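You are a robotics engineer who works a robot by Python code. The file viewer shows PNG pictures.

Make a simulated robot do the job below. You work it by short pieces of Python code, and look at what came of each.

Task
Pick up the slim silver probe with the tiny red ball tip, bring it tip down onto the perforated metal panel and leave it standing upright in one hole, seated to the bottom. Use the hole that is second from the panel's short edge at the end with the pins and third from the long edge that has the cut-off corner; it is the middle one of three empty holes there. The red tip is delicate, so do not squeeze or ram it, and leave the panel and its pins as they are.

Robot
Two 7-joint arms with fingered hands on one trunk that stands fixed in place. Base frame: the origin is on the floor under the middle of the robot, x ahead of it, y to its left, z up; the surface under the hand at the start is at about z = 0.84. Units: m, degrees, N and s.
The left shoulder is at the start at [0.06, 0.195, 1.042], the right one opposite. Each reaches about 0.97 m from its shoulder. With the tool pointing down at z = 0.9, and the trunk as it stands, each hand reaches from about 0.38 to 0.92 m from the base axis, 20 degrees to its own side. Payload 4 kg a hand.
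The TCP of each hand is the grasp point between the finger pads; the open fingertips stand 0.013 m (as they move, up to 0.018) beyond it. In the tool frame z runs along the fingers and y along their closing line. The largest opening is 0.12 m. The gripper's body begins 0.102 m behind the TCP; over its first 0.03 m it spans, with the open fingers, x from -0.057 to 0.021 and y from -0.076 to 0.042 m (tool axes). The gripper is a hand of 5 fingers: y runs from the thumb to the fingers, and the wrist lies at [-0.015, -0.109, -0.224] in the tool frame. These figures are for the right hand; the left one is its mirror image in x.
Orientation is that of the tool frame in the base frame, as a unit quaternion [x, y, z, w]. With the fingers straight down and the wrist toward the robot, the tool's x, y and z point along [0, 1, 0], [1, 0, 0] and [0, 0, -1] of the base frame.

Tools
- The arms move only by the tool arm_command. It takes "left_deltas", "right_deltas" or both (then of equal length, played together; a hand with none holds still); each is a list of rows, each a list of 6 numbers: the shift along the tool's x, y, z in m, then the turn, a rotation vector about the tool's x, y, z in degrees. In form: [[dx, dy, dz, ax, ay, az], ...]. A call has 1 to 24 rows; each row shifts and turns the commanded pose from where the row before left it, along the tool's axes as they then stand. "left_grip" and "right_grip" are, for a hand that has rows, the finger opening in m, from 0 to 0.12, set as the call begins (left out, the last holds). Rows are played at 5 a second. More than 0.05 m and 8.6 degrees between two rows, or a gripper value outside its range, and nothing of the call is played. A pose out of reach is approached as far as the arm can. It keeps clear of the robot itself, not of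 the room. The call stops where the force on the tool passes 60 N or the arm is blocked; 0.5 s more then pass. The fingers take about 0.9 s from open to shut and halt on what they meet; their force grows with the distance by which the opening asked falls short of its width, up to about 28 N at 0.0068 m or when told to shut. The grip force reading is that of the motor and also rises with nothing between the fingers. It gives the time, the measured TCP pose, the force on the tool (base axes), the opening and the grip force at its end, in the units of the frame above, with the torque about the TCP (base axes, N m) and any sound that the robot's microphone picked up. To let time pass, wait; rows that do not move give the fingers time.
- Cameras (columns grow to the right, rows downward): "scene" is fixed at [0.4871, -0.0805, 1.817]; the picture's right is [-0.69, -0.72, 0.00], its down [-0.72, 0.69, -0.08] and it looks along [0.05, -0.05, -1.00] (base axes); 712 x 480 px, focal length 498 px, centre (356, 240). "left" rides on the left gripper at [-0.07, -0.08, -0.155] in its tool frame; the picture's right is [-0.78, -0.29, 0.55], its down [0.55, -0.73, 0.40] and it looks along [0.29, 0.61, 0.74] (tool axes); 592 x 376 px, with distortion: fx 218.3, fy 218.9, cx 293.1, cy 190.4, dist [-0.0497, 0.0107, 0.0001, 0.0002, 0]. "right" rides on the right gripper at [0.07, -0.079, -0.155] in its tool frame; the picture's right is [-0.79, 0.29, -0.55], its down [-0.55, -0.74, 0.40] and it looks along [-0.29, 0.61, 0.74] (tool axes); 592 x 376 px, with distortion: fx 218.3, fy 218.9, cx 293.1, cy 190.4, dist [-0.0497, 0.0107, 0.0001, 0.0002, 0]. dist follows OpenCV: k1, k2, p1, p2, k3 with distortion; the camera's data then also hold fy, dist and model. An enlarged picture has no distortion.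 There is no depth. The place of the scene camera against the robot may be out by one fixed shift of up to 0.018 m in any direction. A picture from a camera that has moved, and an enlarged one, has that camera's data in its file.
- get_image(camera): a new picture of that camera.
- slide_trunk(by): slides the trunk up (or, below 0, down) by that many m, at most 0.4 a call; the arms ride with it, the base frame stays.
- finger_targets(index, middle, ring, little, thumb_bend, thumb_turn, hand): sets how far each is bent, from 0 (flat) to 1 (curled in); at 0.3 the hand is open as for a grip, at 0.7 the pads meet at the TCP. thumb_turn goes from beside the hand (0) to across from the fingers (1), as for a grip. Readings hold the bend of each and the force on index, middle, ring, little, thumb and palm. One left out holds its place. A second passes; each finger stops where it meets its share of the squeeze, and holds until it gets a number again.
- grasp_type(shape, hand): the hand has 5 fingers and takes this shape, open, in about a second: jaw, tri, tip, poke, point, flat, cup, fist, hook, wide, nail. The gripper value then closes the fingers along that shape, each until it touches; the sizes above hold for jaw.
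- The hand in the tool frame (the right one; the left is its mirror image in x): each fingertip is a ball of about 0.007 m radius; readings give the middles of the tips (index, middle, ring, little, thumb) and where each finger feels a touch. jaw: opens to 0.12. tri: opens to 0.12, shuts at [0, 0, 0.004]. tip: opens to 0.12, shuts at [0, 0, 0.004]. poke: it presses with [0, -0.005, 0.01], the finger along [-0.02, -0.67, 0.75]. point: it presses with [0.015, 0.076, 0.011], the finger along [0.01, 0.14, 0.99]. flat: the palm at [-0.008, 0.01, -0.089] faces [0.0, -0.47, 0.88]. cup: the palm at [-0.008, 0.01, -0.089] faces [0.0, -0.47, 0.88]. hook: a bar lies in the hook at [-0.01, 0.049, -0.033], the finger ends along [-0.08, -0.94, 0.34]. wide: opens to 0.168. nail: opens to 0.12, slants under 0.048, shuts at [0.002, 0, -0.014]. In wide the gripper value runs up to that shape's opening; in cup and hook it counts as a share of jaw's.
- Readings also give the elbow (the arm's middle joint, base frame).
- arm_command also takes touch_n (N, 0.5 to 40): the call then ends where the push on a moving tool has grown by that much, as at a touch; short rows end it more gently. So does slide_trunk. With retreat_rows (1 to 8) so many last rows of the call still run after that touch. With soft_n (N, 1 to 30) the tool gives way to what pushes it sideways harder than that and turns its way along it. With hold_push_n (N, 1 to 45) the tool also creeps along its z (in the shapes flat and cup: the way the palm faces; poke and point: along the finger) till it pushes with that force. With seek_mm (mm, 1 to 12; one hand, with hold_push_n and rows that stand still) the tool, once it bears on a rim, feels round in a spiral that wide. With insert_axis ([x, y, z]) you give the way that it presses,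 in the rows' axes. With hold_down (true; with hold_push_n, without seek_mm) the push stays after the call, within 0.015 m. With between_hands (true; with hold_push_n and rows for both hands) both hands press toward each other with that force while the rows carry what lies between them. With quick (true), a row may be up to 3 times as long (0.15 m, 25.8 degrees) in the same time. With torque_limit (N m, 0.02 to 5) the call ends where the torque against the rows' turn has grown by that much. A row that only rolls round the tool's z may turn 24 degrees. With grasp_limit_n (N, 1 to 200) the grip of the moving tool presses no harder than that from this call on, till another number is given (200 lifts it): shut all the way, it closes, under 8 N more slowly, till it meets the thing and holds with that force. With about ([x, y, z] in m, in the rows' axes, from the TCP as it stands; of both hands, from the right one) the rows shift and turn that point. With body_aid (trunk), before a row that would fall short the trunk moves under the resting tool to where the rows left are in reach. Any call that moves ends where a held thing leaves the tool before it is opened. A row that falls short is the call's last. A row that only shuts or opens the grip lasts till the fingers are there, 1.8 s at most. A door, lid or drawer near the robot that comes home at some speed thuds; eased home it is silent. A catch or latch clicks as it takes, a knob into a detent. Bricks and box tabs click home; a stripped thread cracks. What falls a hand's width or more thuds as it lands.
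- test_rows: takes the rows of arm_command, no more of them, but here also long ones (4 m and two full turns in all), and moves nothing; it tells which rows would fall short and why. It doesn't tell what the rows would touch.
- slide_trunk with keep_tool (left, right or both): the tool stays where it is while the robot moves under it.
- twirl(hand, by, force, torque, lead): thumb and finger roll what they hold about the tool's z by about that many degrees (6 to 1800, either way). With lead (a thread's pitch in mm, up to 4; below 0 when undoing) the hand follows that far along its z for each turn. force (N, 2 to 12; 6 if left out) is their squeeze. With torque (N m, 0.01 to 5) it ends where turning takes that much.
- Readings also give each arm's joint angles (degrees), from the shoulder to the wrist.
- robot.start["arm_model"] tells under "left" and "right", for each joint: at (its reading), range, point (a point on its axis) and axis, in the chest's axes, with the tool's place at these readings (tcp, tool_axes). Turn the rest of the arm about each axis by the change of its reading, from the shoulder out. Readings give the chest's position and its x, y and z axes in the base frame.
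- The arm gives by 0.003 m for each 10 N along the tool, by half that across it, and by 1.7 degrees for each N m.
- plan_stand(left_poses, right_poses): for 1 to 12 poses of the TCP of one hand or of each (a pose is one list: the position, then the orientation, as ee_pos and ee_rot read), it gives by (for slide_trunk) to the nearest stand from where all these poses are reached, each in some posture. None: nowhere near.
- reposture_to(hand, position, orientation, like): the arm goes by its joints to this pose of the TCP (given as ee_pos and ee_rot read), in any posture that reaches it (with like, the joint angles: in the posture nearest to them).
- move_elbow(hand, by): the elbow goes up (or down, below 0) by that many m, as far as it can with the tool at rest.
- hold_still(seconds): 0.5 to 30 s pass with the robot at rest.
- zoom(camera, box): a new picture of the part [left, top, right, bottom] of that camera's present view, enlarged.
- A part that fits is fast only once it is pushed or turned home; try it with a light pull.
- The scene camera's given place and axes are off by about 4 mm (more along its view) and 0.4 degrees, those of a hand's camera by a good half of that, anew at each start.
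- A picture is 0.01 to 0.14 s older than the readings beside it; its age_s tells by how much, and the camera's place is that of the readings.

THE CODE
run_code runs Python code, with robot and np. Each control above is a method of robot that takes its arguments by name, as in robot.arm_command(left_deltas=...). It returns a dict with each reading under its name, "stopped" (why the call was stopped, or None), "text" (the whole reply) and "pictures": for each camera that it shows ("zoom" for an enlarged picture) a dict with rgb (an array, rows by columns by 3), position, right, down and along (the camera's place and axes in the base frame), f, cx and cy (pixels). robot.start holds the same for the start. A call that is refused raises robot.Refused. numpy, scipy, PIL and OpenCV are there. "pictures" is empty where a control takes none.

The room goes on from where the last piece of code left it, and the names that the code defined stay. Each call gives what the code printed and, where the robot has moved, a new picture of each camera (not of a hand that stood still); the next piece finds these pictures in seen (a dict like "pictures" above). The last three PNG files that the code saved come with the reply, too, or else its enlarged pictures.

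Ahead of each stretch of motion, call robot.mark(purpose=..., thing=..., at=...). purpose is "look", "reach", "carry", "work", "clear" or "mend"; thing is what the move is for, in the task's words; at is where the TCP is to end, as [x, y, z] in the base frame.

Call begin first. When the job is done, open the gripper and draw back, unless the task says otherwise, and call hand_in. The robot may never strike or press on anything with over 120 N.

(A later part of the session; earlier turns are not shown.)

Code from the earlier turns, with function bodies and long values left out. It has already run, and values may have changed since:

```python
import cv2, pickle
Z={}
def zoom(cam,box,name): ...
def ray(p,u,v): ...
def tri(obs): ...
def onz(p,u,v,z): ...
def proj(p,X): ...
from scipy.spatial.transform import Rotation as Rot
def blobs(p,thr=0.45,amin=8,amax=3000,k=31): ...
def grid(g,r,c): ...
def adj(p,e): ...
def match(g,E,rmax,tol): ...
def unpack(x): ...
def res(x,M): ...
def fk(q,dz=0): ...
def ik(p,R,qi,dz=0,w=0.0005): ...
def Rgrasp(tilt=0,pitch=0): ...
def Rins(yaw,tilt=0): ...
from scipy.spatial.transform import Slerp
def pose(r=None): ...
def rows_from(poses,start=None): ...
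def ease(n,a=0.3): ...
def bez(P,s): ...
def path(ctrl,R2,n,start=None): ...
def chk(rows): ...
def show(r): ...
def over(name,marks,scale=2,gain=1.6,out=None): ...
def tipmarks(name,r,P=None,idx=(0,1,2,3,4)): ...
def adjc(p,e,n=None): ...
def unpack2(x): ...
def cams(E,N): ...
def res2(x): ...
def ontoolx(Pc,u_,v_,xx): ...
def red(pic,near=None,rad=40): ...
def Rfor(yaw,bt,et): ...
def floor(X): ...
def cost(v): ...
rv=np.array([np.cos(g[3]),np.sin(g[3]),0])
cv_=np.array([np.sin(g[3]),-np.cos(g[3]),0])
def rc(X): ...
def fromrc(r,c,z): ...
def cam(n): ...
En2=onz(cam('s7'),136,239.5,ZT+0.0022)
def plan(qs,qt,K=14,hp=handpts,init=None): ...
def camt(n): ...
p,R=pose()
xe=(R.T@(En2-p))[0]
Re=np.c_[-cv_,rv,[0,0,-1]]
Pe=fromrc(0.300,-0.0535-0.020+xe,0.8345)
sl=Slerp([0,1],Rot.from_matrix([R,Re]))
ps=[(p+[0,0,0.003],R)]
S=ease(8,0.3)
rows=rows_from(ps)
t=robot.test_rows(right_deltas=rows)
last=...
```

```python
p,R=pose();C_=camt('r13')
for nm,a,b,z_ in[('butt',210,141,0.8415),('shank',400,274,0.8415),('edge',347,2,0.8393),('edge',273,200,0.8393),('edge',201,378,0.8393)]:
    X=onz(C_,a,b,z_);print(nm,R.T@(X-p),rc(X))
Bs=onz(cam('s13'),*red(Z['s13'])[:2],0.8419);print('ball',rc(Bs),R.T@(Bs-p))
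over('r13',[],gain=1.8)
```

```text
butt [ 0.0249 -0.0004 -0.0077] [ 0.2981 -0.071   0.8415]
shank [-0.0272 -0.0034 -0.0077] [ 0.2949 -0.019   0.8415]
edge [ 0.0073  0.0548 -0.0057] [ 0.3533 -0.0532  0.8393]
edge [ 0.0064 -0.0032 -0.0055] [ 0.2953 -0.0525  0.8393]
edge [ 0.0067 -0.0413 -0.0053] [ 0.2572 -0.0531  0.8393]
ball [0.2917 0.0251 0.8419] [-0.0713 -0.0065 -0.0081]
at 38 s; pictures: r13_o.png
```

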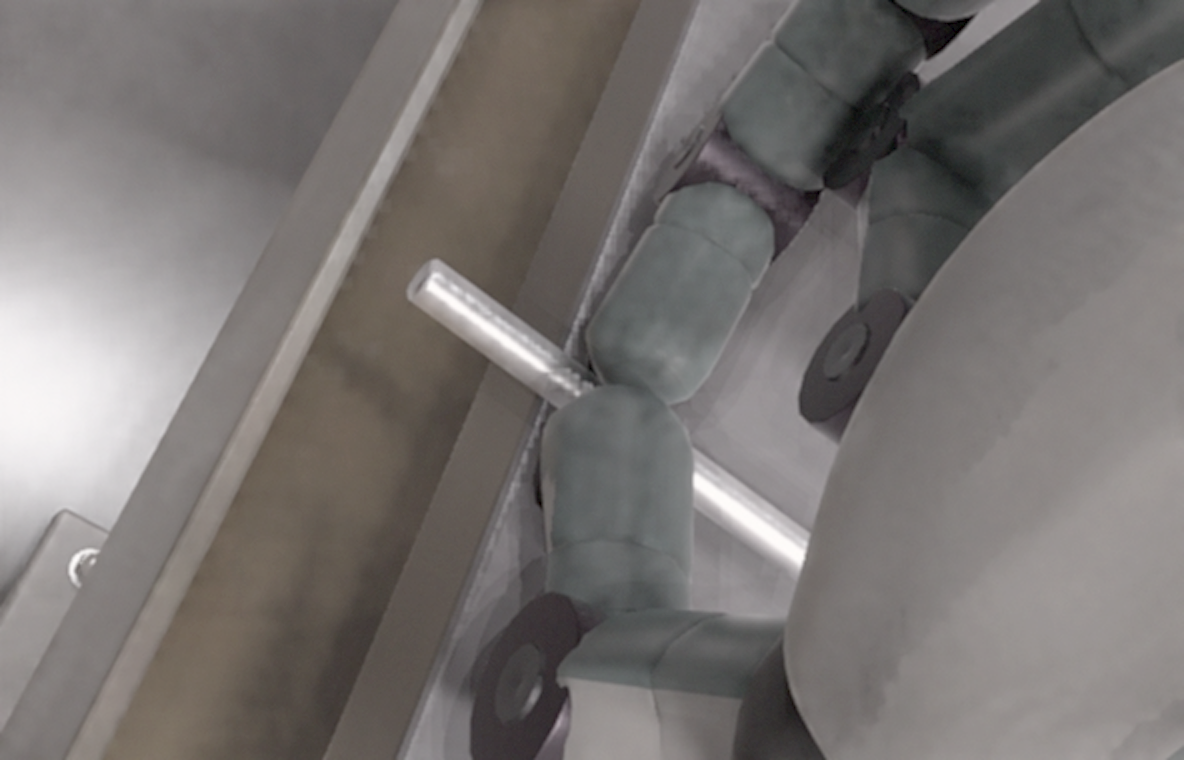

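```python
p,R=pose()
Pt=p+R@np.array([0.0249-0.0072,-0.0003,0]);Pt[2]=0.860
robot.mark(purpose='mend',thing='slim silver probe',at=[float(Pt[0]),float(Pt[1]),0.846])
rows=rows_from([(p,R),(p,R),(p+[0,0,0.006],R),(p+(Pt-p)*[.4,.4,.6],Re),(p+(Pt-p)*[.85,.85,.92],Re),(Pt,Re)])
last=robot.arm_command(right_deltas=rows,right_grip=0.014)
last=robot.grasp_type(shape='tip',hand='right');show(last)
zoom('right',[235,180,335,280],'r14');zoom('scene',[225,115,315,185],'s14');zoom('left',[390,50,490,130],'l14')
```

```text
time: 41.2
right_ee_pos: [0.8103, -0.073, 0.8598]
right_ee_rot: [0.787, 0.617, -0.002, -0.003]
right_contact_force: [-1.3, 0.0, 0.1]
right_wrist_torque: [0.02, -0.01, -0.01]
right_finger_gap: 0.1084
right_grip_force: 0.1
right_shape: tip
right_bend: [0.32, 0.93, 0.95, 0.96, 0.36, 0.98]
right_finger forces: [0.0, 0.0, 0.1, 0.1, 0.1, 0.0]
right_fingertips: [[0.0004, 0.0637, 0.0052], [-0.0085, -0.0079, -0.0557], [-0.0233, -0.0104, -0.0657], [-0.0371, -0.0095, -0.0727], [0.0014, -0.0662, 0.0017]]
right_joint angles: [-34.5, 68.9, -37.2, 61.1, -8.9, 30.5, 41.0]
right_elbow: [0.3515, -0.068, 1.1913]
trunk travel left (down, up): [-0.461, 0.129]
chest position: [0.0035, 0.0004, 1.0398]
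r14 {'position': array([0.7507, 0.0127, 1.0148]), 'right': array([ 0.0977, -0.833 ,  0.5446]), 'down': array([-0.8486, -0.3557, -0.3916]), 'along': array([ 0.5199, -0.4239, -0.7416]), 'f': 822.0, 'cx': 327.0, 'cy': 39.2, 'age_s': 0.062, 'rgb': (380, 592, 3)}
s14 {'position': array([ 0.4871, -0.0805,  1.817 ]), 'right': array([-0.6895, -0.7243,  0.    ]), 'down': array([-0.7222,  0.6876, -0.0752]), 'along': array([ 0.0545, -0.0519, -0.9972]), 'f': 3412.1, 'cx': 945.7, 'cy': 857.1, 'age_s': 0.08, 'rgb': (480, 712, 3)}
l14 {'position': array([0.4553, 0.0822, 1.2309]), 'right': array([-0.2926, -0.784 , -0.5474]), 'down': array([-0.7352,  0.5505, -0.3956]), 'along': array([ 0.6115,  0.2866, -0.7375]), 'f': 963.1, 'cx': -376.5, 'cy': 648.7, 'age_s': 0.08, 'rgb': (380, 592, 3)}
at 43 s; pictures: scene, right, r14.png, s14.png, l14.png
```

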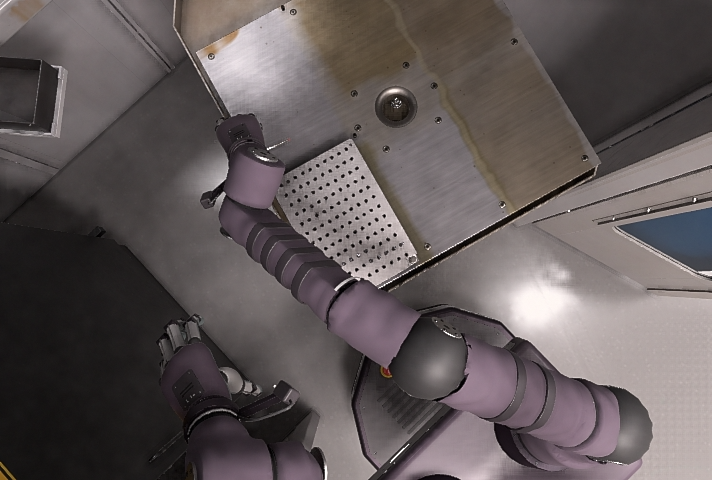

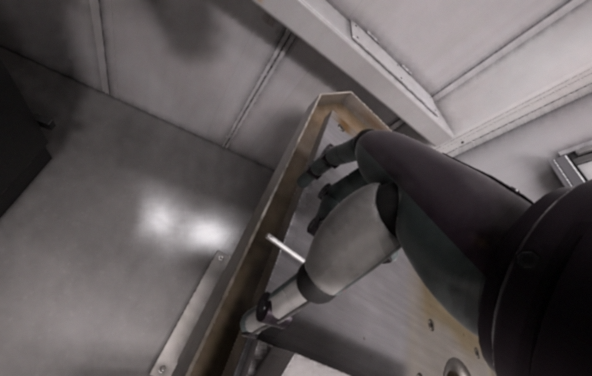

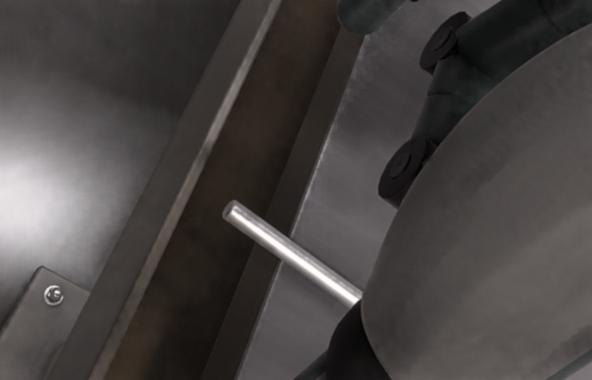

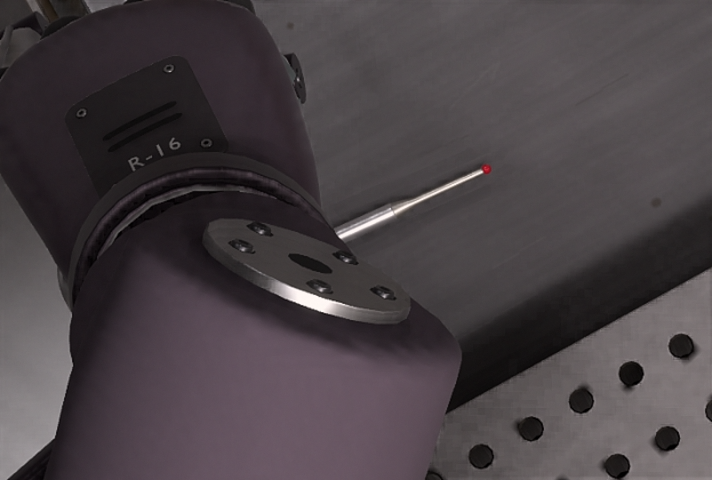

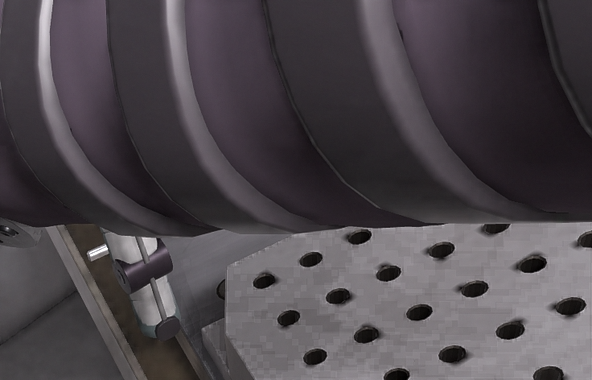

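```python
p,R=pose();C_=camt('r14')
for nm,a,b,z_ in[('butt',229.5,209,0.8417),('shank',357,299,0.8417),('edge',358,60,0.8395),('edge',281,258,0.8395),('edge',236,375,0.8395)]:
    X=onz(C_,a,b,z_);print(nm,R.T@(X-p),rc(X))
Bs=onz(cam('s14'),*red(Z['s14'])[:2],0.8419);print('ball',rc(Bs),R.T@(Bs-p))
Ns=onz(cam('s14'),392,209,0.8419);print('neck',rc(Ns))
print(R, np.degrees(Rot.from_matrix(R@Re.T).as_rotvec()))
```

```text
butt [ 0.0055 -0.0007  0.0181] [ 0.298  -0.0707  0.8417]
shank [-0.0343 -0.0038  0.0181] [ 0.295  -0.0309  0.8417]
edge [-0.0136  0.0604  0.0199] [ 0.3591 -0.052   0.8395]
edge [-0.0122 -0.0037  0.0203] [ 0.295  -0.053   0.8395]
edge [-0.0117 -0.0324  0.0205] [ 0.2663 -0.0533  0.8395]
ball [0.2918 0.0252 0.8419] [-0.0904 -0.0074  0.0179]
neck [ 0.2947 -0.0044  0.8419]
[[ 0.2387  0.9711 -0.0068]
 [ 0.9711 -0.2387  0.0023]
 [ 0.0006 -0.0072 -1.    ]] [0.1302 0.3921 0.3245]
at 43 s; pictures: none, as the robot has not moved
```

```python
Rt=Re@Rot.from_euler('z',4,degrees=True).as_matrix()
Pt=p+R@np.array([-0.0018,-0.0011,0.0181]);Pt[2]=0.8459
sl=Slerp([0,1],Rot.from_matrix([R,Rt]))
ps=[(p+(Pt-p)*[a,a,b],sl(a).as_matrix()) for a,b in[(0.1,0),(0.3,0.03),(0.6,0.12),(0.85,0.35),(1,0.65),(1,0.9),(1,1),(1,1)]]
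last=robot.arm_command(right_deltas=rows_from(ps),right_grip=0.012);show(last)
zoom('right',[250,200,315,275],'r15');over('r15',tipmarks('r15',last,camt('r15'),(0,4)),gain=1.8);zoom('left',[395,75,455,125],'l15')
```

```text
time: 46.7
right_ee_pos: [0.8074, -0.0753, 0.8466]
right_ee_rot: [0.811, 0.585, 0.001, 0.0]
right_contact_force: [0.2, 0.1, 1.0]
right_wrist_torque: [0.03, -0.02, -0.04]
right_finger_gap: 0.0144
right_grip_force: 2.9
right_shape: tip
right_bend: [0.71, 0.95, 0.97, 0.98, 0.64, 1.0]
right_finger forces: [0.0, 0.0, 0.1, 0.0, 0.1, 0.1]
right_fingertips: [[0.0005, 0.0065, 0.0018], [-0.008, -0.0084, -0.0603], [-0.0236, -0.0099, -0.0705], [-0.0376, -0.0104, -0.0761], [0.0013, -0.0146, 0.002]]
right_joint angles: [-36.0, 71.5, -40.4, 61.5, -8.2, 30.2, 46.7]
right_elbow: [0.3508, -0.0522, 1.1797]
right joints allow a turn about the tool's z of: [40.0, -80.0]
trunk travel left (down, up): [-0.461, 0.129]
chest position: [0.0035, 0.0004, 1.0398]
r15 {'position': array([0.7558, 0.0152, 1.0019]), 'right': array([ 0.0285, -0.8378,  0.5452]), 'down': array([-0.869 , -0.2903, -0.4006]), 'along': array([ 0.4939, -0.4624, -0.7364]), 'f': 1096.3, 'cx': 350.0, 'cy': -48.3, 'age_s': 0.094, 'rgb': (380, 592, 3)}
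l15 {'position': array([0.4553, 0.0823, 1.2309]), 'right': array([-0.2926, -0.7841, -0.5473]), 'down': array([-0.7352,  0.5504, -0.3956]), 'along': array([ 0.6115,  0.2866, -0.7375]), 'f': 1557.2, 'cx': -671.7, 'cy': 851.6, 'age_s': 0.065, 'rgb': (380, 592, 3)}
at 47 s; pictures: scene, right, r15.png, r15_o.png, l15.png
```

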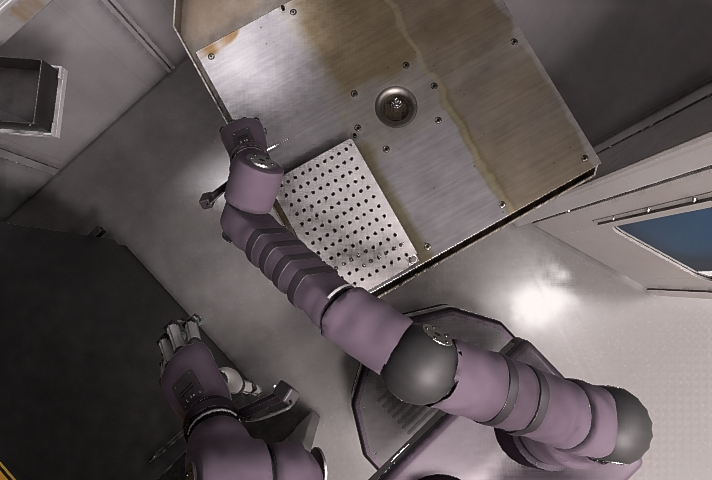

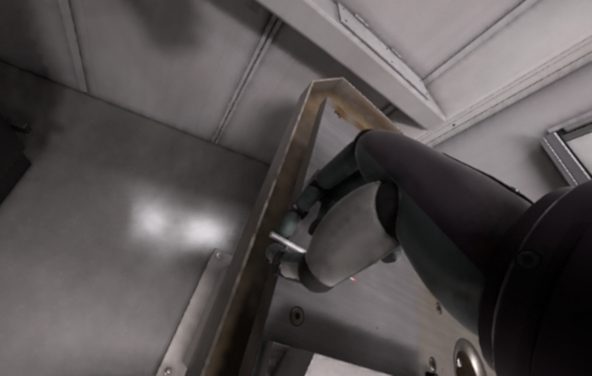

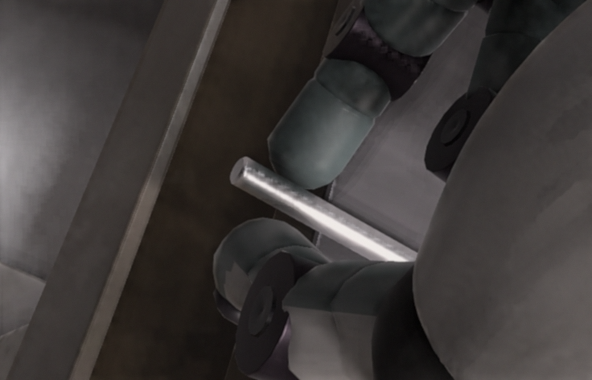

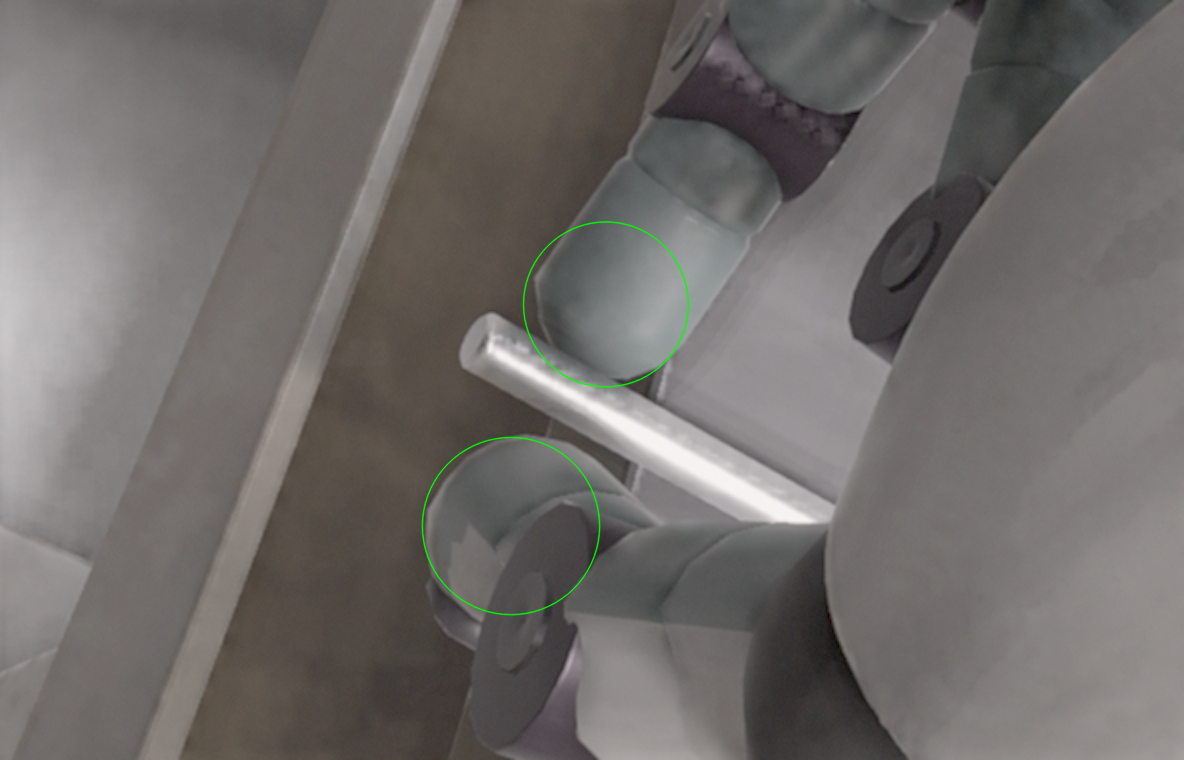

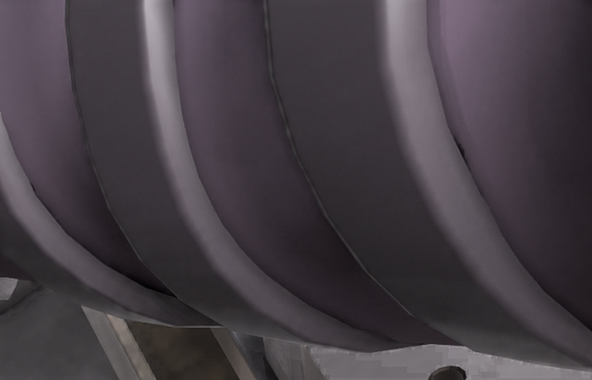

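```python
last=robot.hold_still(seconds=0.6);show(last)
zoom('right',[250,200,315,275],'r15');over('r15',tipmarks('r15',last,camt('r15'),(0,4)),gain=1.8);zoom('scene',[225,115,315,185],'s15')
p,R=pose()
Bs=onz(cam('s15'),*red(Z['s15'])[:2],0.8419);print('ball',rc(Bs),R.T@(Bs-p))
```

```text
time: 47.3
right_ee_pos: [0.8077, -0.0751, 0.8465]
right_ee_rot: [0.811, 0.585, 0.001, 0.0]
right_contact_force: [0.6, 0.3, -0.7]
right_mean force: [-0.17, 0.32, -0.18]
right_wrist_torque: [0.01, 0.01, -0.03]
right_finger_gap: 0.0102
right_grip_force: 0.0
right_shape: tip
right_bend: [0.66, 0.93, 0.95, 0.96, 0.67, 1.0]
right_finger forces: [0.3, 0.0, 0.1, 0.0, 0.0, 0.0]
right_fingertips: [[0.0008, 0.0132, 0.0046], [-0.0089, -0.007, -0.0553], [-0.0235, -0.0096, -0.0661], [-0.0372, -0.0094, -0.0744], [0.0005, -0.015, 0.0036]]
right_joint angles: [-35.9, 71.5, -40.4, 61.4, -8.2, 30.2, 46.6]
right_elbow: [0.3508, -0.0522, 1.1797]
trunk travel left (down, up): [-0.461, 0.129]
chest position: [0.0035, 0.0004, 1.0398]
r15 {'position': array([0.756 , 0.0153, 1.0018]), 'right': array([ 0.0288, -0.8379,  0.5451]), 'down': array([-0.8689, -0.2906, -0.4006]), 'along': array([ 0.4941, -0.4621, -0.7364]), 'f': 1096.3, 'cx': 350.0, 'cy': -48.3, 'age_s': 0.092, 'rgb': (380, 592, 3)}
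s15 {'position': array([ 0.4871, -0.0805,  1.817 ]), 'right': array([-0.6895, -0.7243,  0.    ]), 'down': array([-0.7222,  0.6876, -0.0752]), 'along': array([ 0.0545, -0.0519, -0.9972]), 'f': 3412.1, 'cx': 945.7, 'cy': 857.1, 'age_s': 0.087, 'rgb': (480, 712, 3)}
ball [0.2932 0.0252 0.8419] [-0.0878  0.0029  0.0045]
at 47 s; pictures: scene, right, r15.png, r15_o.png, s15.png
```

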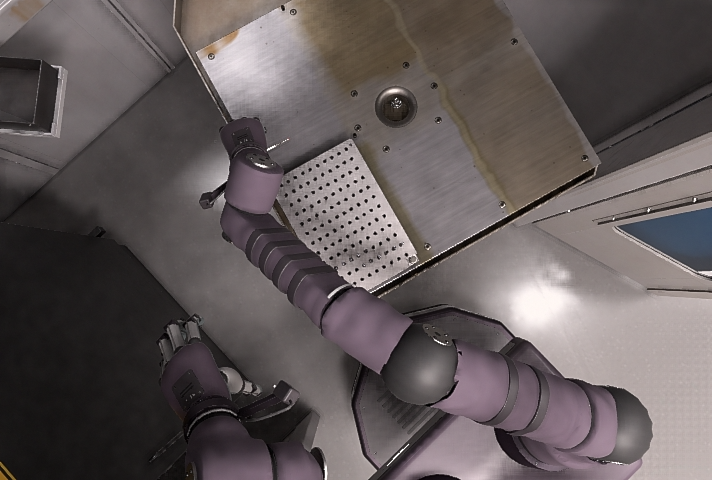

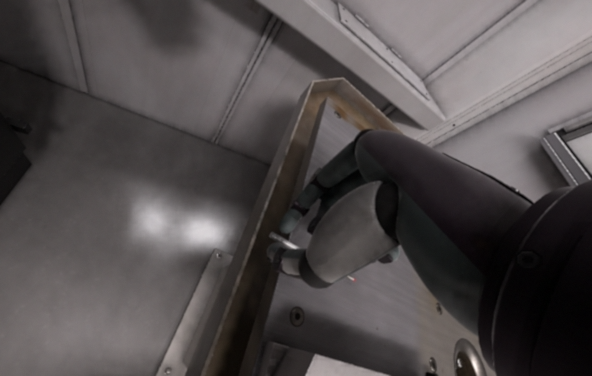

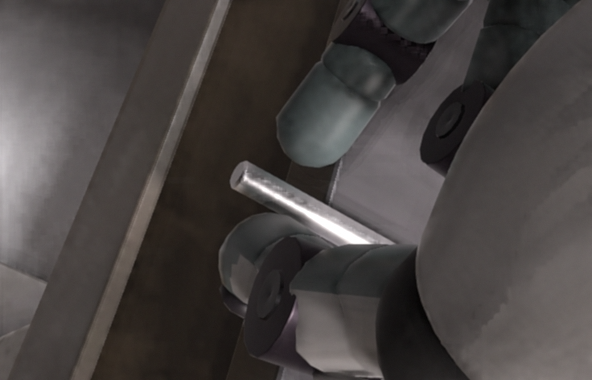

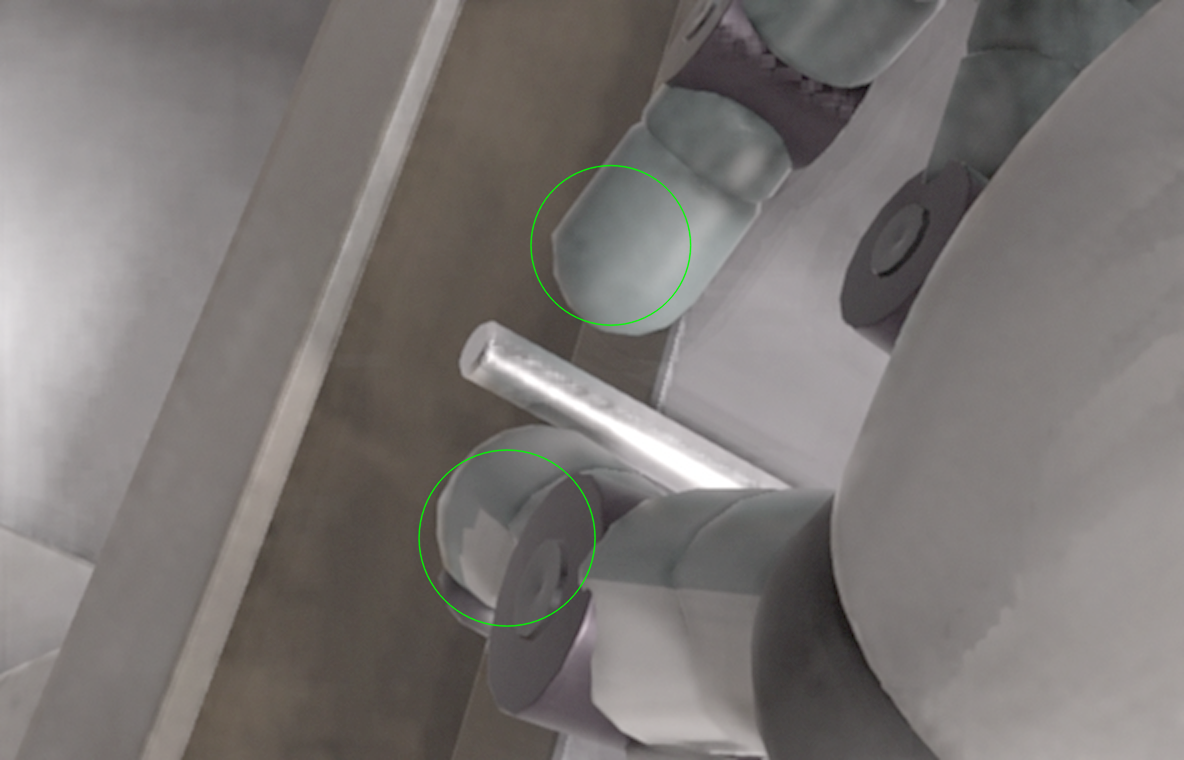

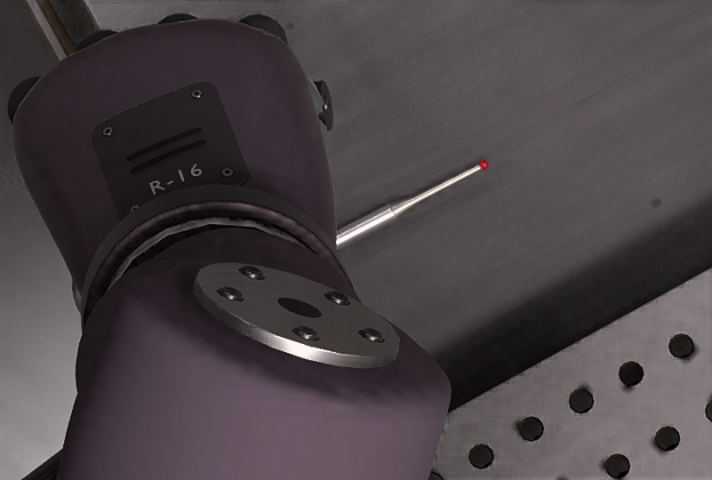

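```python
C_=camt('r15')
for nm,a,b,z_ in[('butt',239,175,0.8417),('shank',345,231,0.8417),('edge',334,178,0.8395)]:
    X=onz(C_,a,b,z_);print(nm,R.T@(X-p),rc(X))
last=robot.arm_command(right_deltas=[[0.0004,0,0.0011,0,0,0],[0]*6]);show(last)
last=robot.arm_command(right_deltas=[[0]*6]*5,right_grip=0.0,grasp_limit_n=3);show(last)
zoom('right',[250,200,315,275],'r16');over('r16',tipmarks('r16',last,camt('r16'),(0,4)),gain=1.8);zoom('scene',[225,115,315,185],'s16')
```

```text
butt [ 0.0083 -0.0018  0.0048] [ 0.2956 -0.071   0.8417]
shank [-0.0135 -0.0005  0.0048] [ 0.2953 -0.0492  0.8417]
edge [-0.0092  0.0083  0.007 ] [ 0.3043 -0.0527  0.8395]
time: 47.9
right_ee_pos: [0.8088, -0.0756, 0.8455]
right_ee_rot: [0.811, 0.585, 0.001, 0.0]
right_contact_force: [-0.5, 0.0, 0.4]
right_wrist_torque: [-0.02, -0.01, 0.0]
right_finger_gap: 0.0095
right_grip_force: 0.1
right_shape: tip
right_bend: [0.65, 0.93, 0.95, 0.96, 0.67, 1.0]
right_finger forces: [0.3, 0.0, 0.0, 0.0, 0.1, 0.0]
right_fingertips: [[0.0008, 0.0132, 0.0046], [-0.0079, -0.0092, -0.0554], [-0.0235, -0.0096, -0.0661], [-0.0372, -0.0094, -0.0744], [0.0005, -0.015, 0.0036]]
right_joint angles: [-35.8, 71.6, -40.4, 61.3, -8.2, 30.2, 46.7]
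right_elbow: [0.3524, -0.0525, 1.1803]
right joints allow a turn about the tool's z of: [40.0, -80.0]
trunk travel left (down, up): [-0.461, 0.129]
chest position: [0.0036, 0.0004, 1.0398]
time: 49.4
right_ee_pos: [0.8088, -0.0757, 0.8454]
right_ee_rot: [0.811, 0.585, 0.001, 0.0]
right_contact_force: [0.1, -0.1, -0.5]
right_mean force: [0.12, 0.33, -0.04]
right_wrist_torque: [0.01, 0.0, 0.01]
right_finger_gap: 0.0018
right_grip_force: 3.1
right_shape: tip
right_bend: [0.7, 0.97, 0.98, 0.99, 0.69, 1.0]
right_finger forces: [2.6, 0.0, 0.0, 0.0, 2.6, 0.0]
right_fingertips: [[0.0, 0.0076, 0.0054], [-0.0081, -0.0059, -0.0631], [-0.024, -0.009, -0.0717], [-0.0377, -0.0092, -0.0794], [0.0005, -0.0092, 0.0044]]
right_touch: [[0.0008, 0.0028, 0.0036], -, -, -, [-0.0005, -0.0029, 0.0027]]
right_joint angles: [-35.8, 71.6, -40.4, 61.3, -8.2, 30.2, 46.7]
right_elbow: [0.3524, -0.0525, 1.1803]
right joints allow a turn about the tool's z of: [40.0, -80.0]
trunk travel left (down, up): [-0.461, 0.129]
chest position: [0.0035, 0.0004, 1.0398]
r16 {'position': array([0.7557, 0.0161, 1.0006]), 'right': array([ 0.0299, -0.8367,  0.5467]), 'down': array([-0.8693, -0.2917, -0.399 ]), 'along': array([ 0.4934, -0.4634, -0.7361]), 'f': 1096.3, 'cx': 350.0, 'cy': -48.3, 'age_s': 0.068, 'rgb': (380, 592, 3)}
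s16 {'position': array([ 0.4871, -0.0805,  1.817 ]), 'right': array([-0.6895, -0.7243,  0.    ]), 'down': array([-0.7222,  0.6876, -0.0752]), 'along': array([ 0.0545, -0.0519, -0.9972]), 'f': 3412.1, 'cx': 945.7, 'cy': 857.1, 'age_s': 0.063, 'rgb': (480, 712, 3)}
at 49 s; pictures: scene, right, r16.png, r16_o.png, s16.png
```

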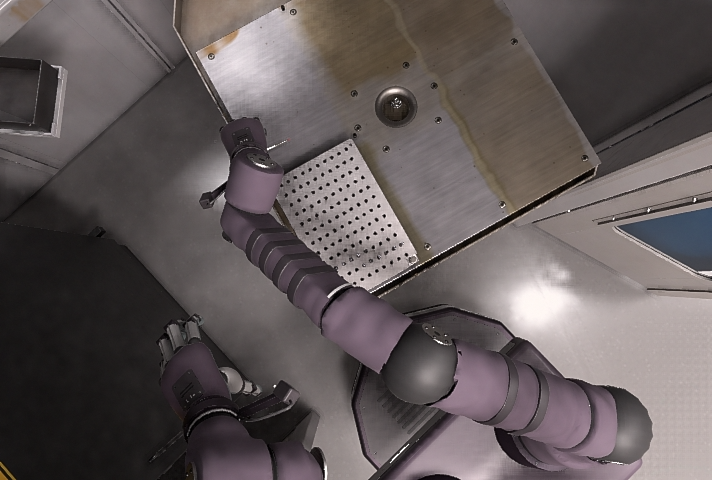

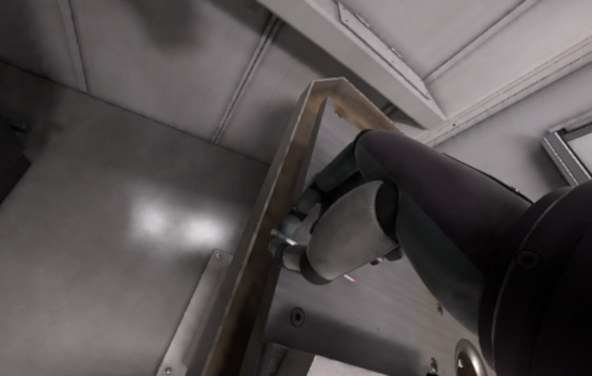

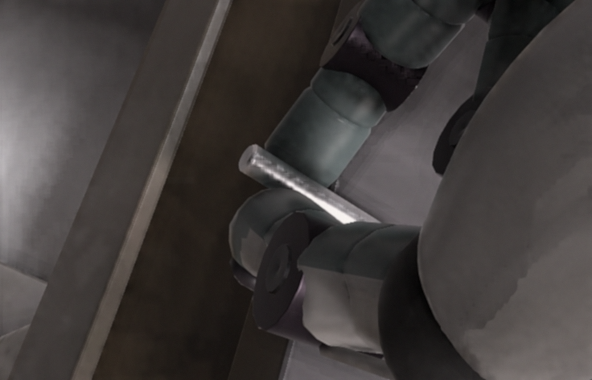

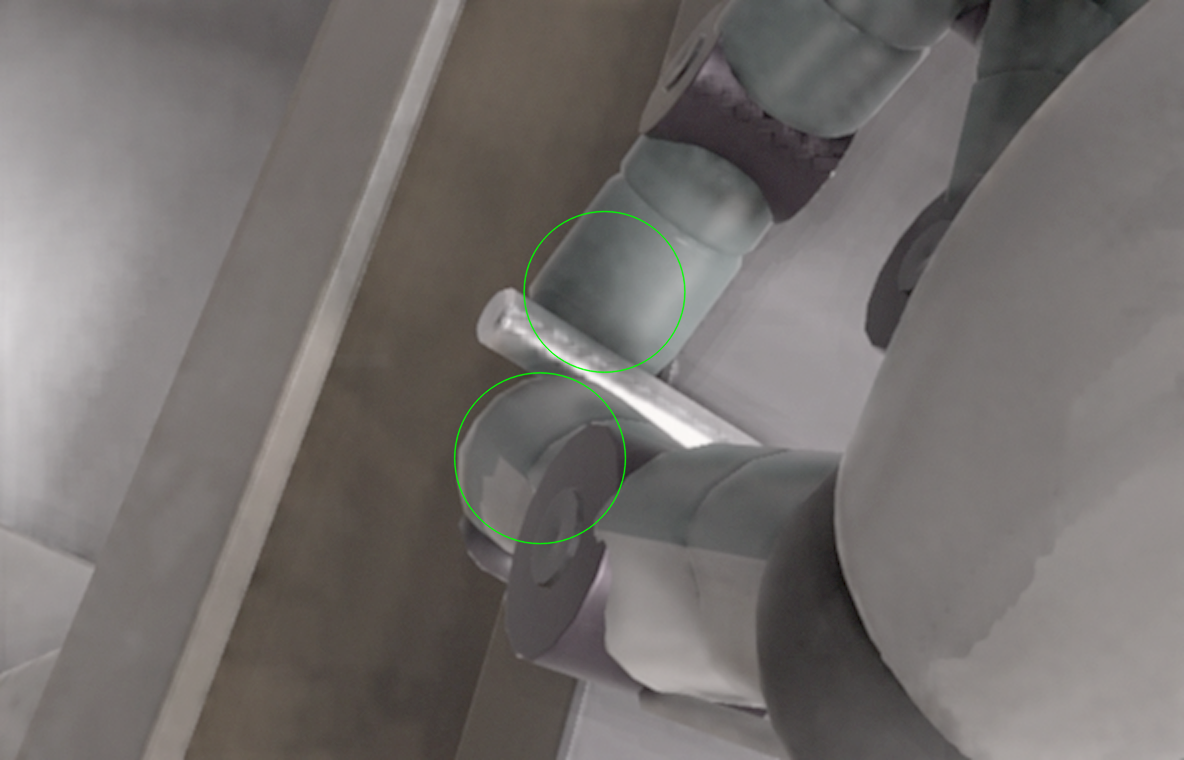

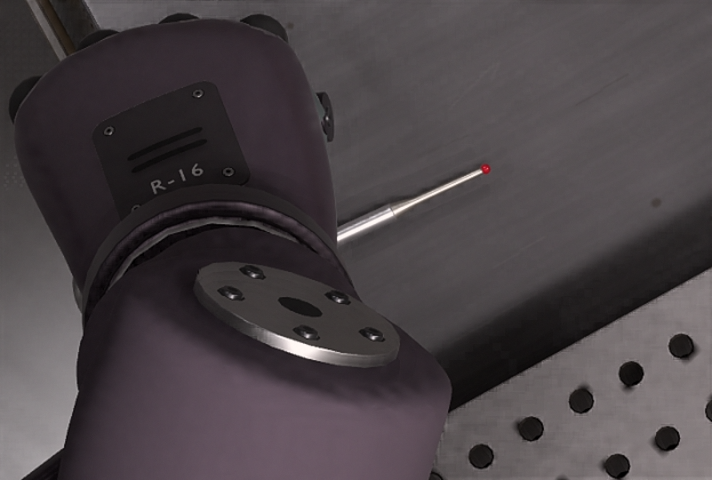

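```python
def shift(a,b,box,rng_=14):
    A=cv2.cvtColor(Z[a]['rgb'],cv2.COLOR_RGB2GRAY).astype(np.float32);Bm=cv2.cvtColor(Z[b]['rgb'],cv2.COLOR_RGB2GRAY).astype(np.float32)
    x0,y0,x1,y1=box;m=cv2.matchTemplate(Bm[y0-rng_:y1+rng_,x0-rng_:x1+rng_],A[y0:y1,x0:x1],cv2.TM_CCOEFF_NORMED)
    m=cv2.resize(m,None,fx=9,fy=9,interpolation=cv2.INTER_CUBIC);_,mx,_,l=cv2.minMaxLoc(m)
    return np.round((np.array(l)-4)/9-rng_,1),round(mx,2)
last=robot.hold_still(seconds=3);show(last)
zoom('right',[250,200,315,275],'r17');over('r17',tipmarks('r17',last,camt('r17'),(0,4)),gain=1.8)
print('butt',shift('r16','r17',(232,138,266,178)),'thumb',shift('r16','r17',(225,215,300,330)),'idx',shift('r16','r17',(310,30,400,120)))
```

```text
time: 52.4
right_ee_pos: [0.8088, -0.0756, 0.8454]
right_ee_rot: [0.811, 0.585, 0.001, 0.0]
right_contact_force: [-0.4, 0.2, 0.2]
right_mean force: [0.01, 0.16, -0.06]
right_wrist_torque: [0.0, 0.02, 0.0]
right_finger_gap: 0.0019
right_grip_force: 2.9
right_shape: tip
right_bend: [0.7, 0.97, 0.98, 0.99, 0.69, 1.0]
right_finger forces: [2.5, 0.0, 0.0, 0.0, 2.6, 0.1]
right_fingertips: [[-0.0001, 0.0065, 0.0045], [-0.0081, -0.0059, -0.0631], [-0.024, -0.009, -0.0717], [-0.0377, -0.0092, -0.0794], [0.0005, -0.0092, 0.0044]]
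right_touch: [[0.0007, 0.0019, 0.0033], -, -, -, [0.0001, -0.003, 0.0032]]
right_joint angles: [-35.8, 71.6, -40.4, 61.3, -8.2, 30.2, 46.7]
right_elbow: [0.3524, -0.0525, 1.1803]
trunk travel left (down, up): [-0.461, 0.129]
chest position: [0.0035, 0.0004, 1.0398]
r17 {'position': array([0.7557, 0.0161, 1.0006]), 'right': array([ 0.03  , -0.8368,  0.5467]), 'down': array([-0.8693, -0.2918, -0.399 ]), 'along': array([ 0.4934, -0.4633, -0.7361]), 'f': 1096.3, 'cx': 350.0, 'cy': -48.3, 'age_s': 0.091, 'rgb': (380, 592, 3)}
butt (array([ 0.8, -0.2]), 0.97) thumb (array([ 0.4, -0.3]), 0.99) idx (array([ 0.9, -0.4]), 0.99)
at 52 s; pictures: scene, r17.png, r17_o.png
```

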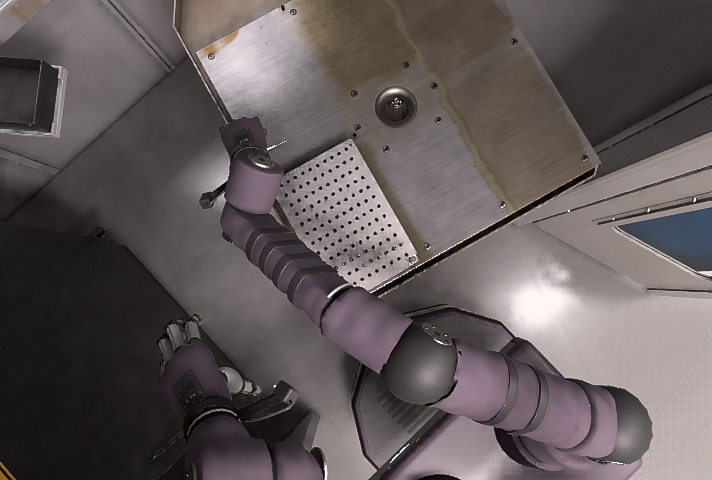

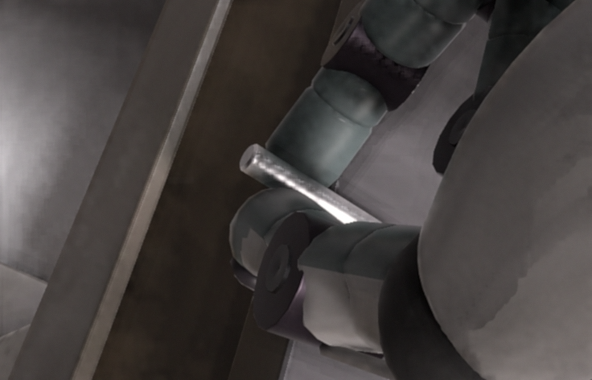

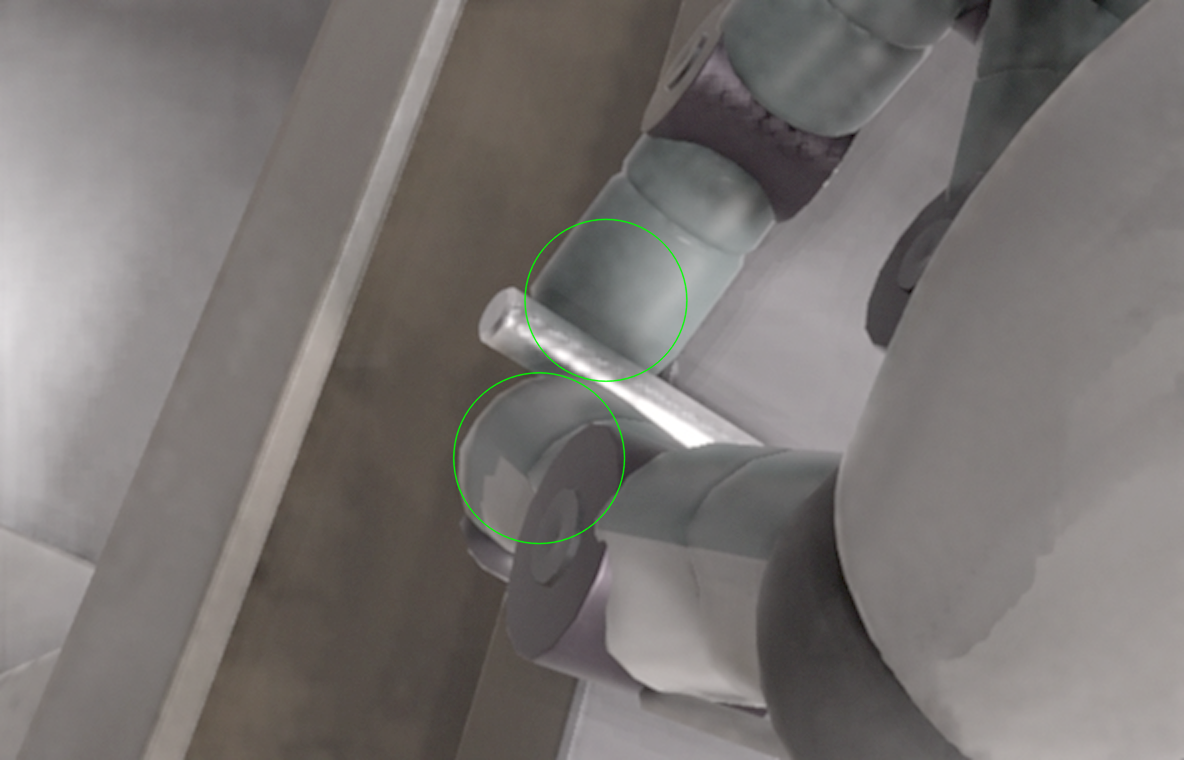

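```python
p,R=pose()
robot.mark(purpose='carry',thing='slim silver probe',at=[0.501,-0.063,0.943])
ps=[(p+[0,0,dz]+dc*cv_,R) for dz,dc in[(0.003,0),(0.008,0),(0.014,0.002),(0.020,0.008),(0.024,0.016),(0.026,0.022)]]
last=robot.arm_command(right_deltas=rows_from(ps));show(last)
zoom('right',[250,200,315,275],'r18');zoom('right',[300,240,390,310],'r18b');zoom('scene',[225,105,315,175],'s18');zoom('left',[395,40,495,120],'l18')
print('butt',shift('r17','r18',(232,138,266,178)),'thumb',shift('r17','r18',(245,215,300,330)),'idx',shift('r17','r18',(310,30,400,120)))
```

```text
time: 54.0
right_ee_pos: [0.803, -0.0957, 0.8703]
right_ee_rot: [0.811, 0.585, 0.001, -0.001]
right_contact_force: [-0.3, 0.2, 0.5]
right_wrist_torque: [-0.04, -0.02, 0.0]
right_finger_gap: 0.0019
right_grip_force: 3.2
right_shape: tip
right_bend: [0.7, 0.97, 0.98, 0.99, 0.69, 1.0]
right_finger forces: [2.3, 0.1, 0.0, 0.0, 2.4, 0.1]
right_fingertips: [[-0.0001, 0.0065, 0.0045], [-0.0081, -0.0059, -0.0631], [-0.024, -0.009, -0.0717], [-0.0377, -0.0092, -0.0794], [0.0005, -0.0092, 0.0044]]
right_touch: [[-0.0003, 0.0022, 0.0021], -, -, -, [-0.0003, -0.0033, 0.0023]]
right_joint angles: [-36.1, 67.4, -40.6, 64.5, -8.2, 30.2, 44.1]
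right_elbow: [0.348, -0.0645, 1.2017]
right joints allow a turn about the tool's z of: [40.0, -80.0]
trunk travel left (down, up): [-0.461, 0.129]
chest position: [0.0035, 0.0003, 1.0398]
r18 {'position': array([ 0.7499, -0.0054,  1.0253]), 'right': array([ 0.0281, -0.8371,  0.5463]), 'down': array([-0.8688, -0.2906, -0.4007]), 'along': array([ 0.4943, -0.4634, -0.7355]), 'f': 1096.3, 'cx': 350.0, 'cy': -48.3, 'age_s': 0.068, 'rgb': (380, 592, 3)}
r18b {'position': array([ 0.7499, -0.0054,  1.0253]), 'right': array([ 0.0281, -0.8371,  0.5463]), 'down': array([-0.8688, -0.2906, -0.4007]), 'along': array([ 0.4943, -0.4634, -0.7355]), 'f': 1144.7, 'cx': 17.9, 'cy': -260.1, 'age_s': 0.068, 'rgb': (380, 592, 3)}
s18 {'position': array([ 0.4871, -0.0805,  1.817 ]), 'right': array([-0.6895, -0.7243,  0.    ]), 'down': array([-0.7222,  0.6876, -0.0752]), 'along': array([ 0.0545, -0.0519, -0.9972]), 'f': 3412.1, 'cx': 945.7, 'cy': 925.7, 'age_s': 0.064, 'rgb': (480, 712, 3)}
l18 {'position': array([0.4553, 0.0822, 1.2309]), 'right': array([-0.2926, -0.784 , -0.5474]), 'down': array([-0.7352,  0.5505, -0.3955]), 'along': array([ 0.6115,  0.2867, -0.7375]), 'f': 957.3, 'cx': -396.9, 'cy': 692.1, 'age_s': 0.073, 'rgb': (380, 592, 3)}
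butt (array([14.3, -1.6]), 0.73) thumb (array([ 0.4, -0.3]), 0.58) idx (array([0.3, 0.4]), 0.81)
at 54 s; pictures: scene, right, r18b.png, s18.png, l18.png
```

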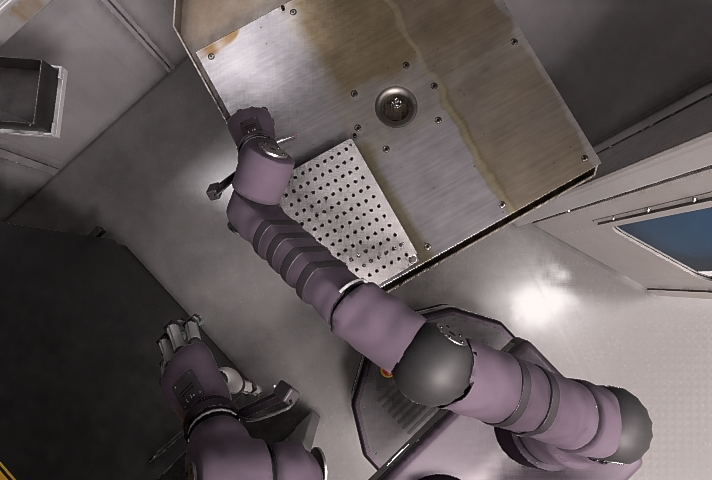

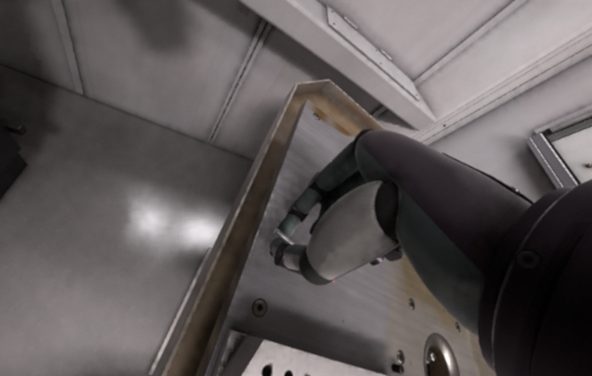

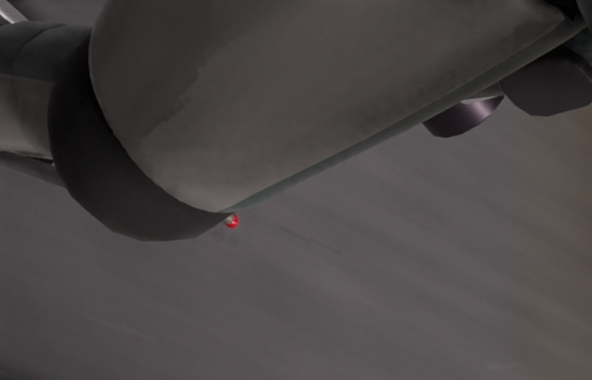

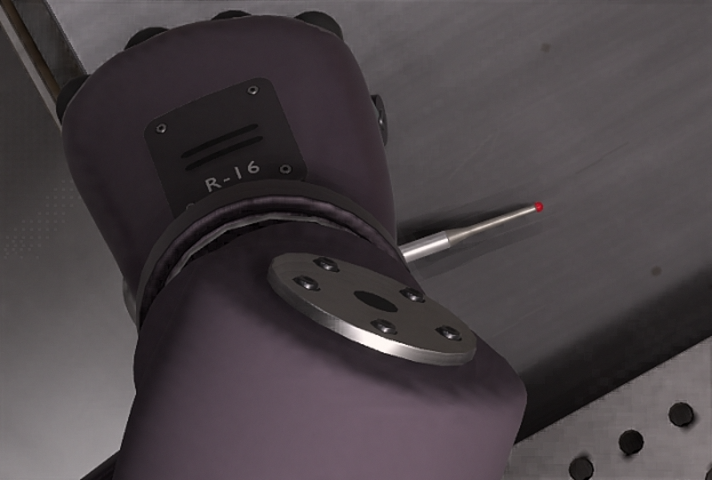

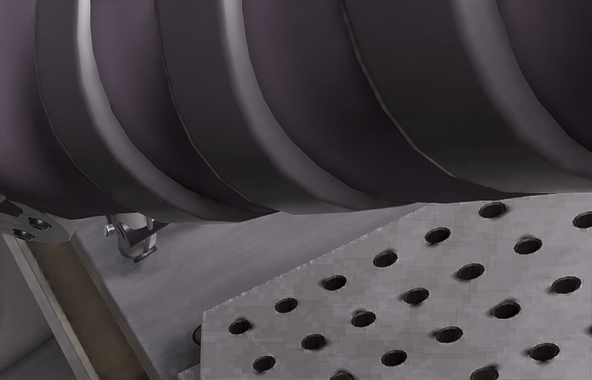

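```python
p,R=pose()
Xb,e=tri([(cam('s18'),*red(Z['s18'])[:2]),(cam('r18b'),*red(Z['r18b'])[:2])]);print('ball',Xb,e,R.T@(Xb-p),rc(Xb))
over('r18',tipmarks('r18',last,camt('r18'),(0,4)),gain=1.8)
```

```text
ball [ 0.7777 -0.1763  0.8422] [0.0002, 0.0002] [-0.0845  0.0014  0.0279] [0.2924 0.0429 0.8422]
at 54 s; pictures: r18_o.png
```

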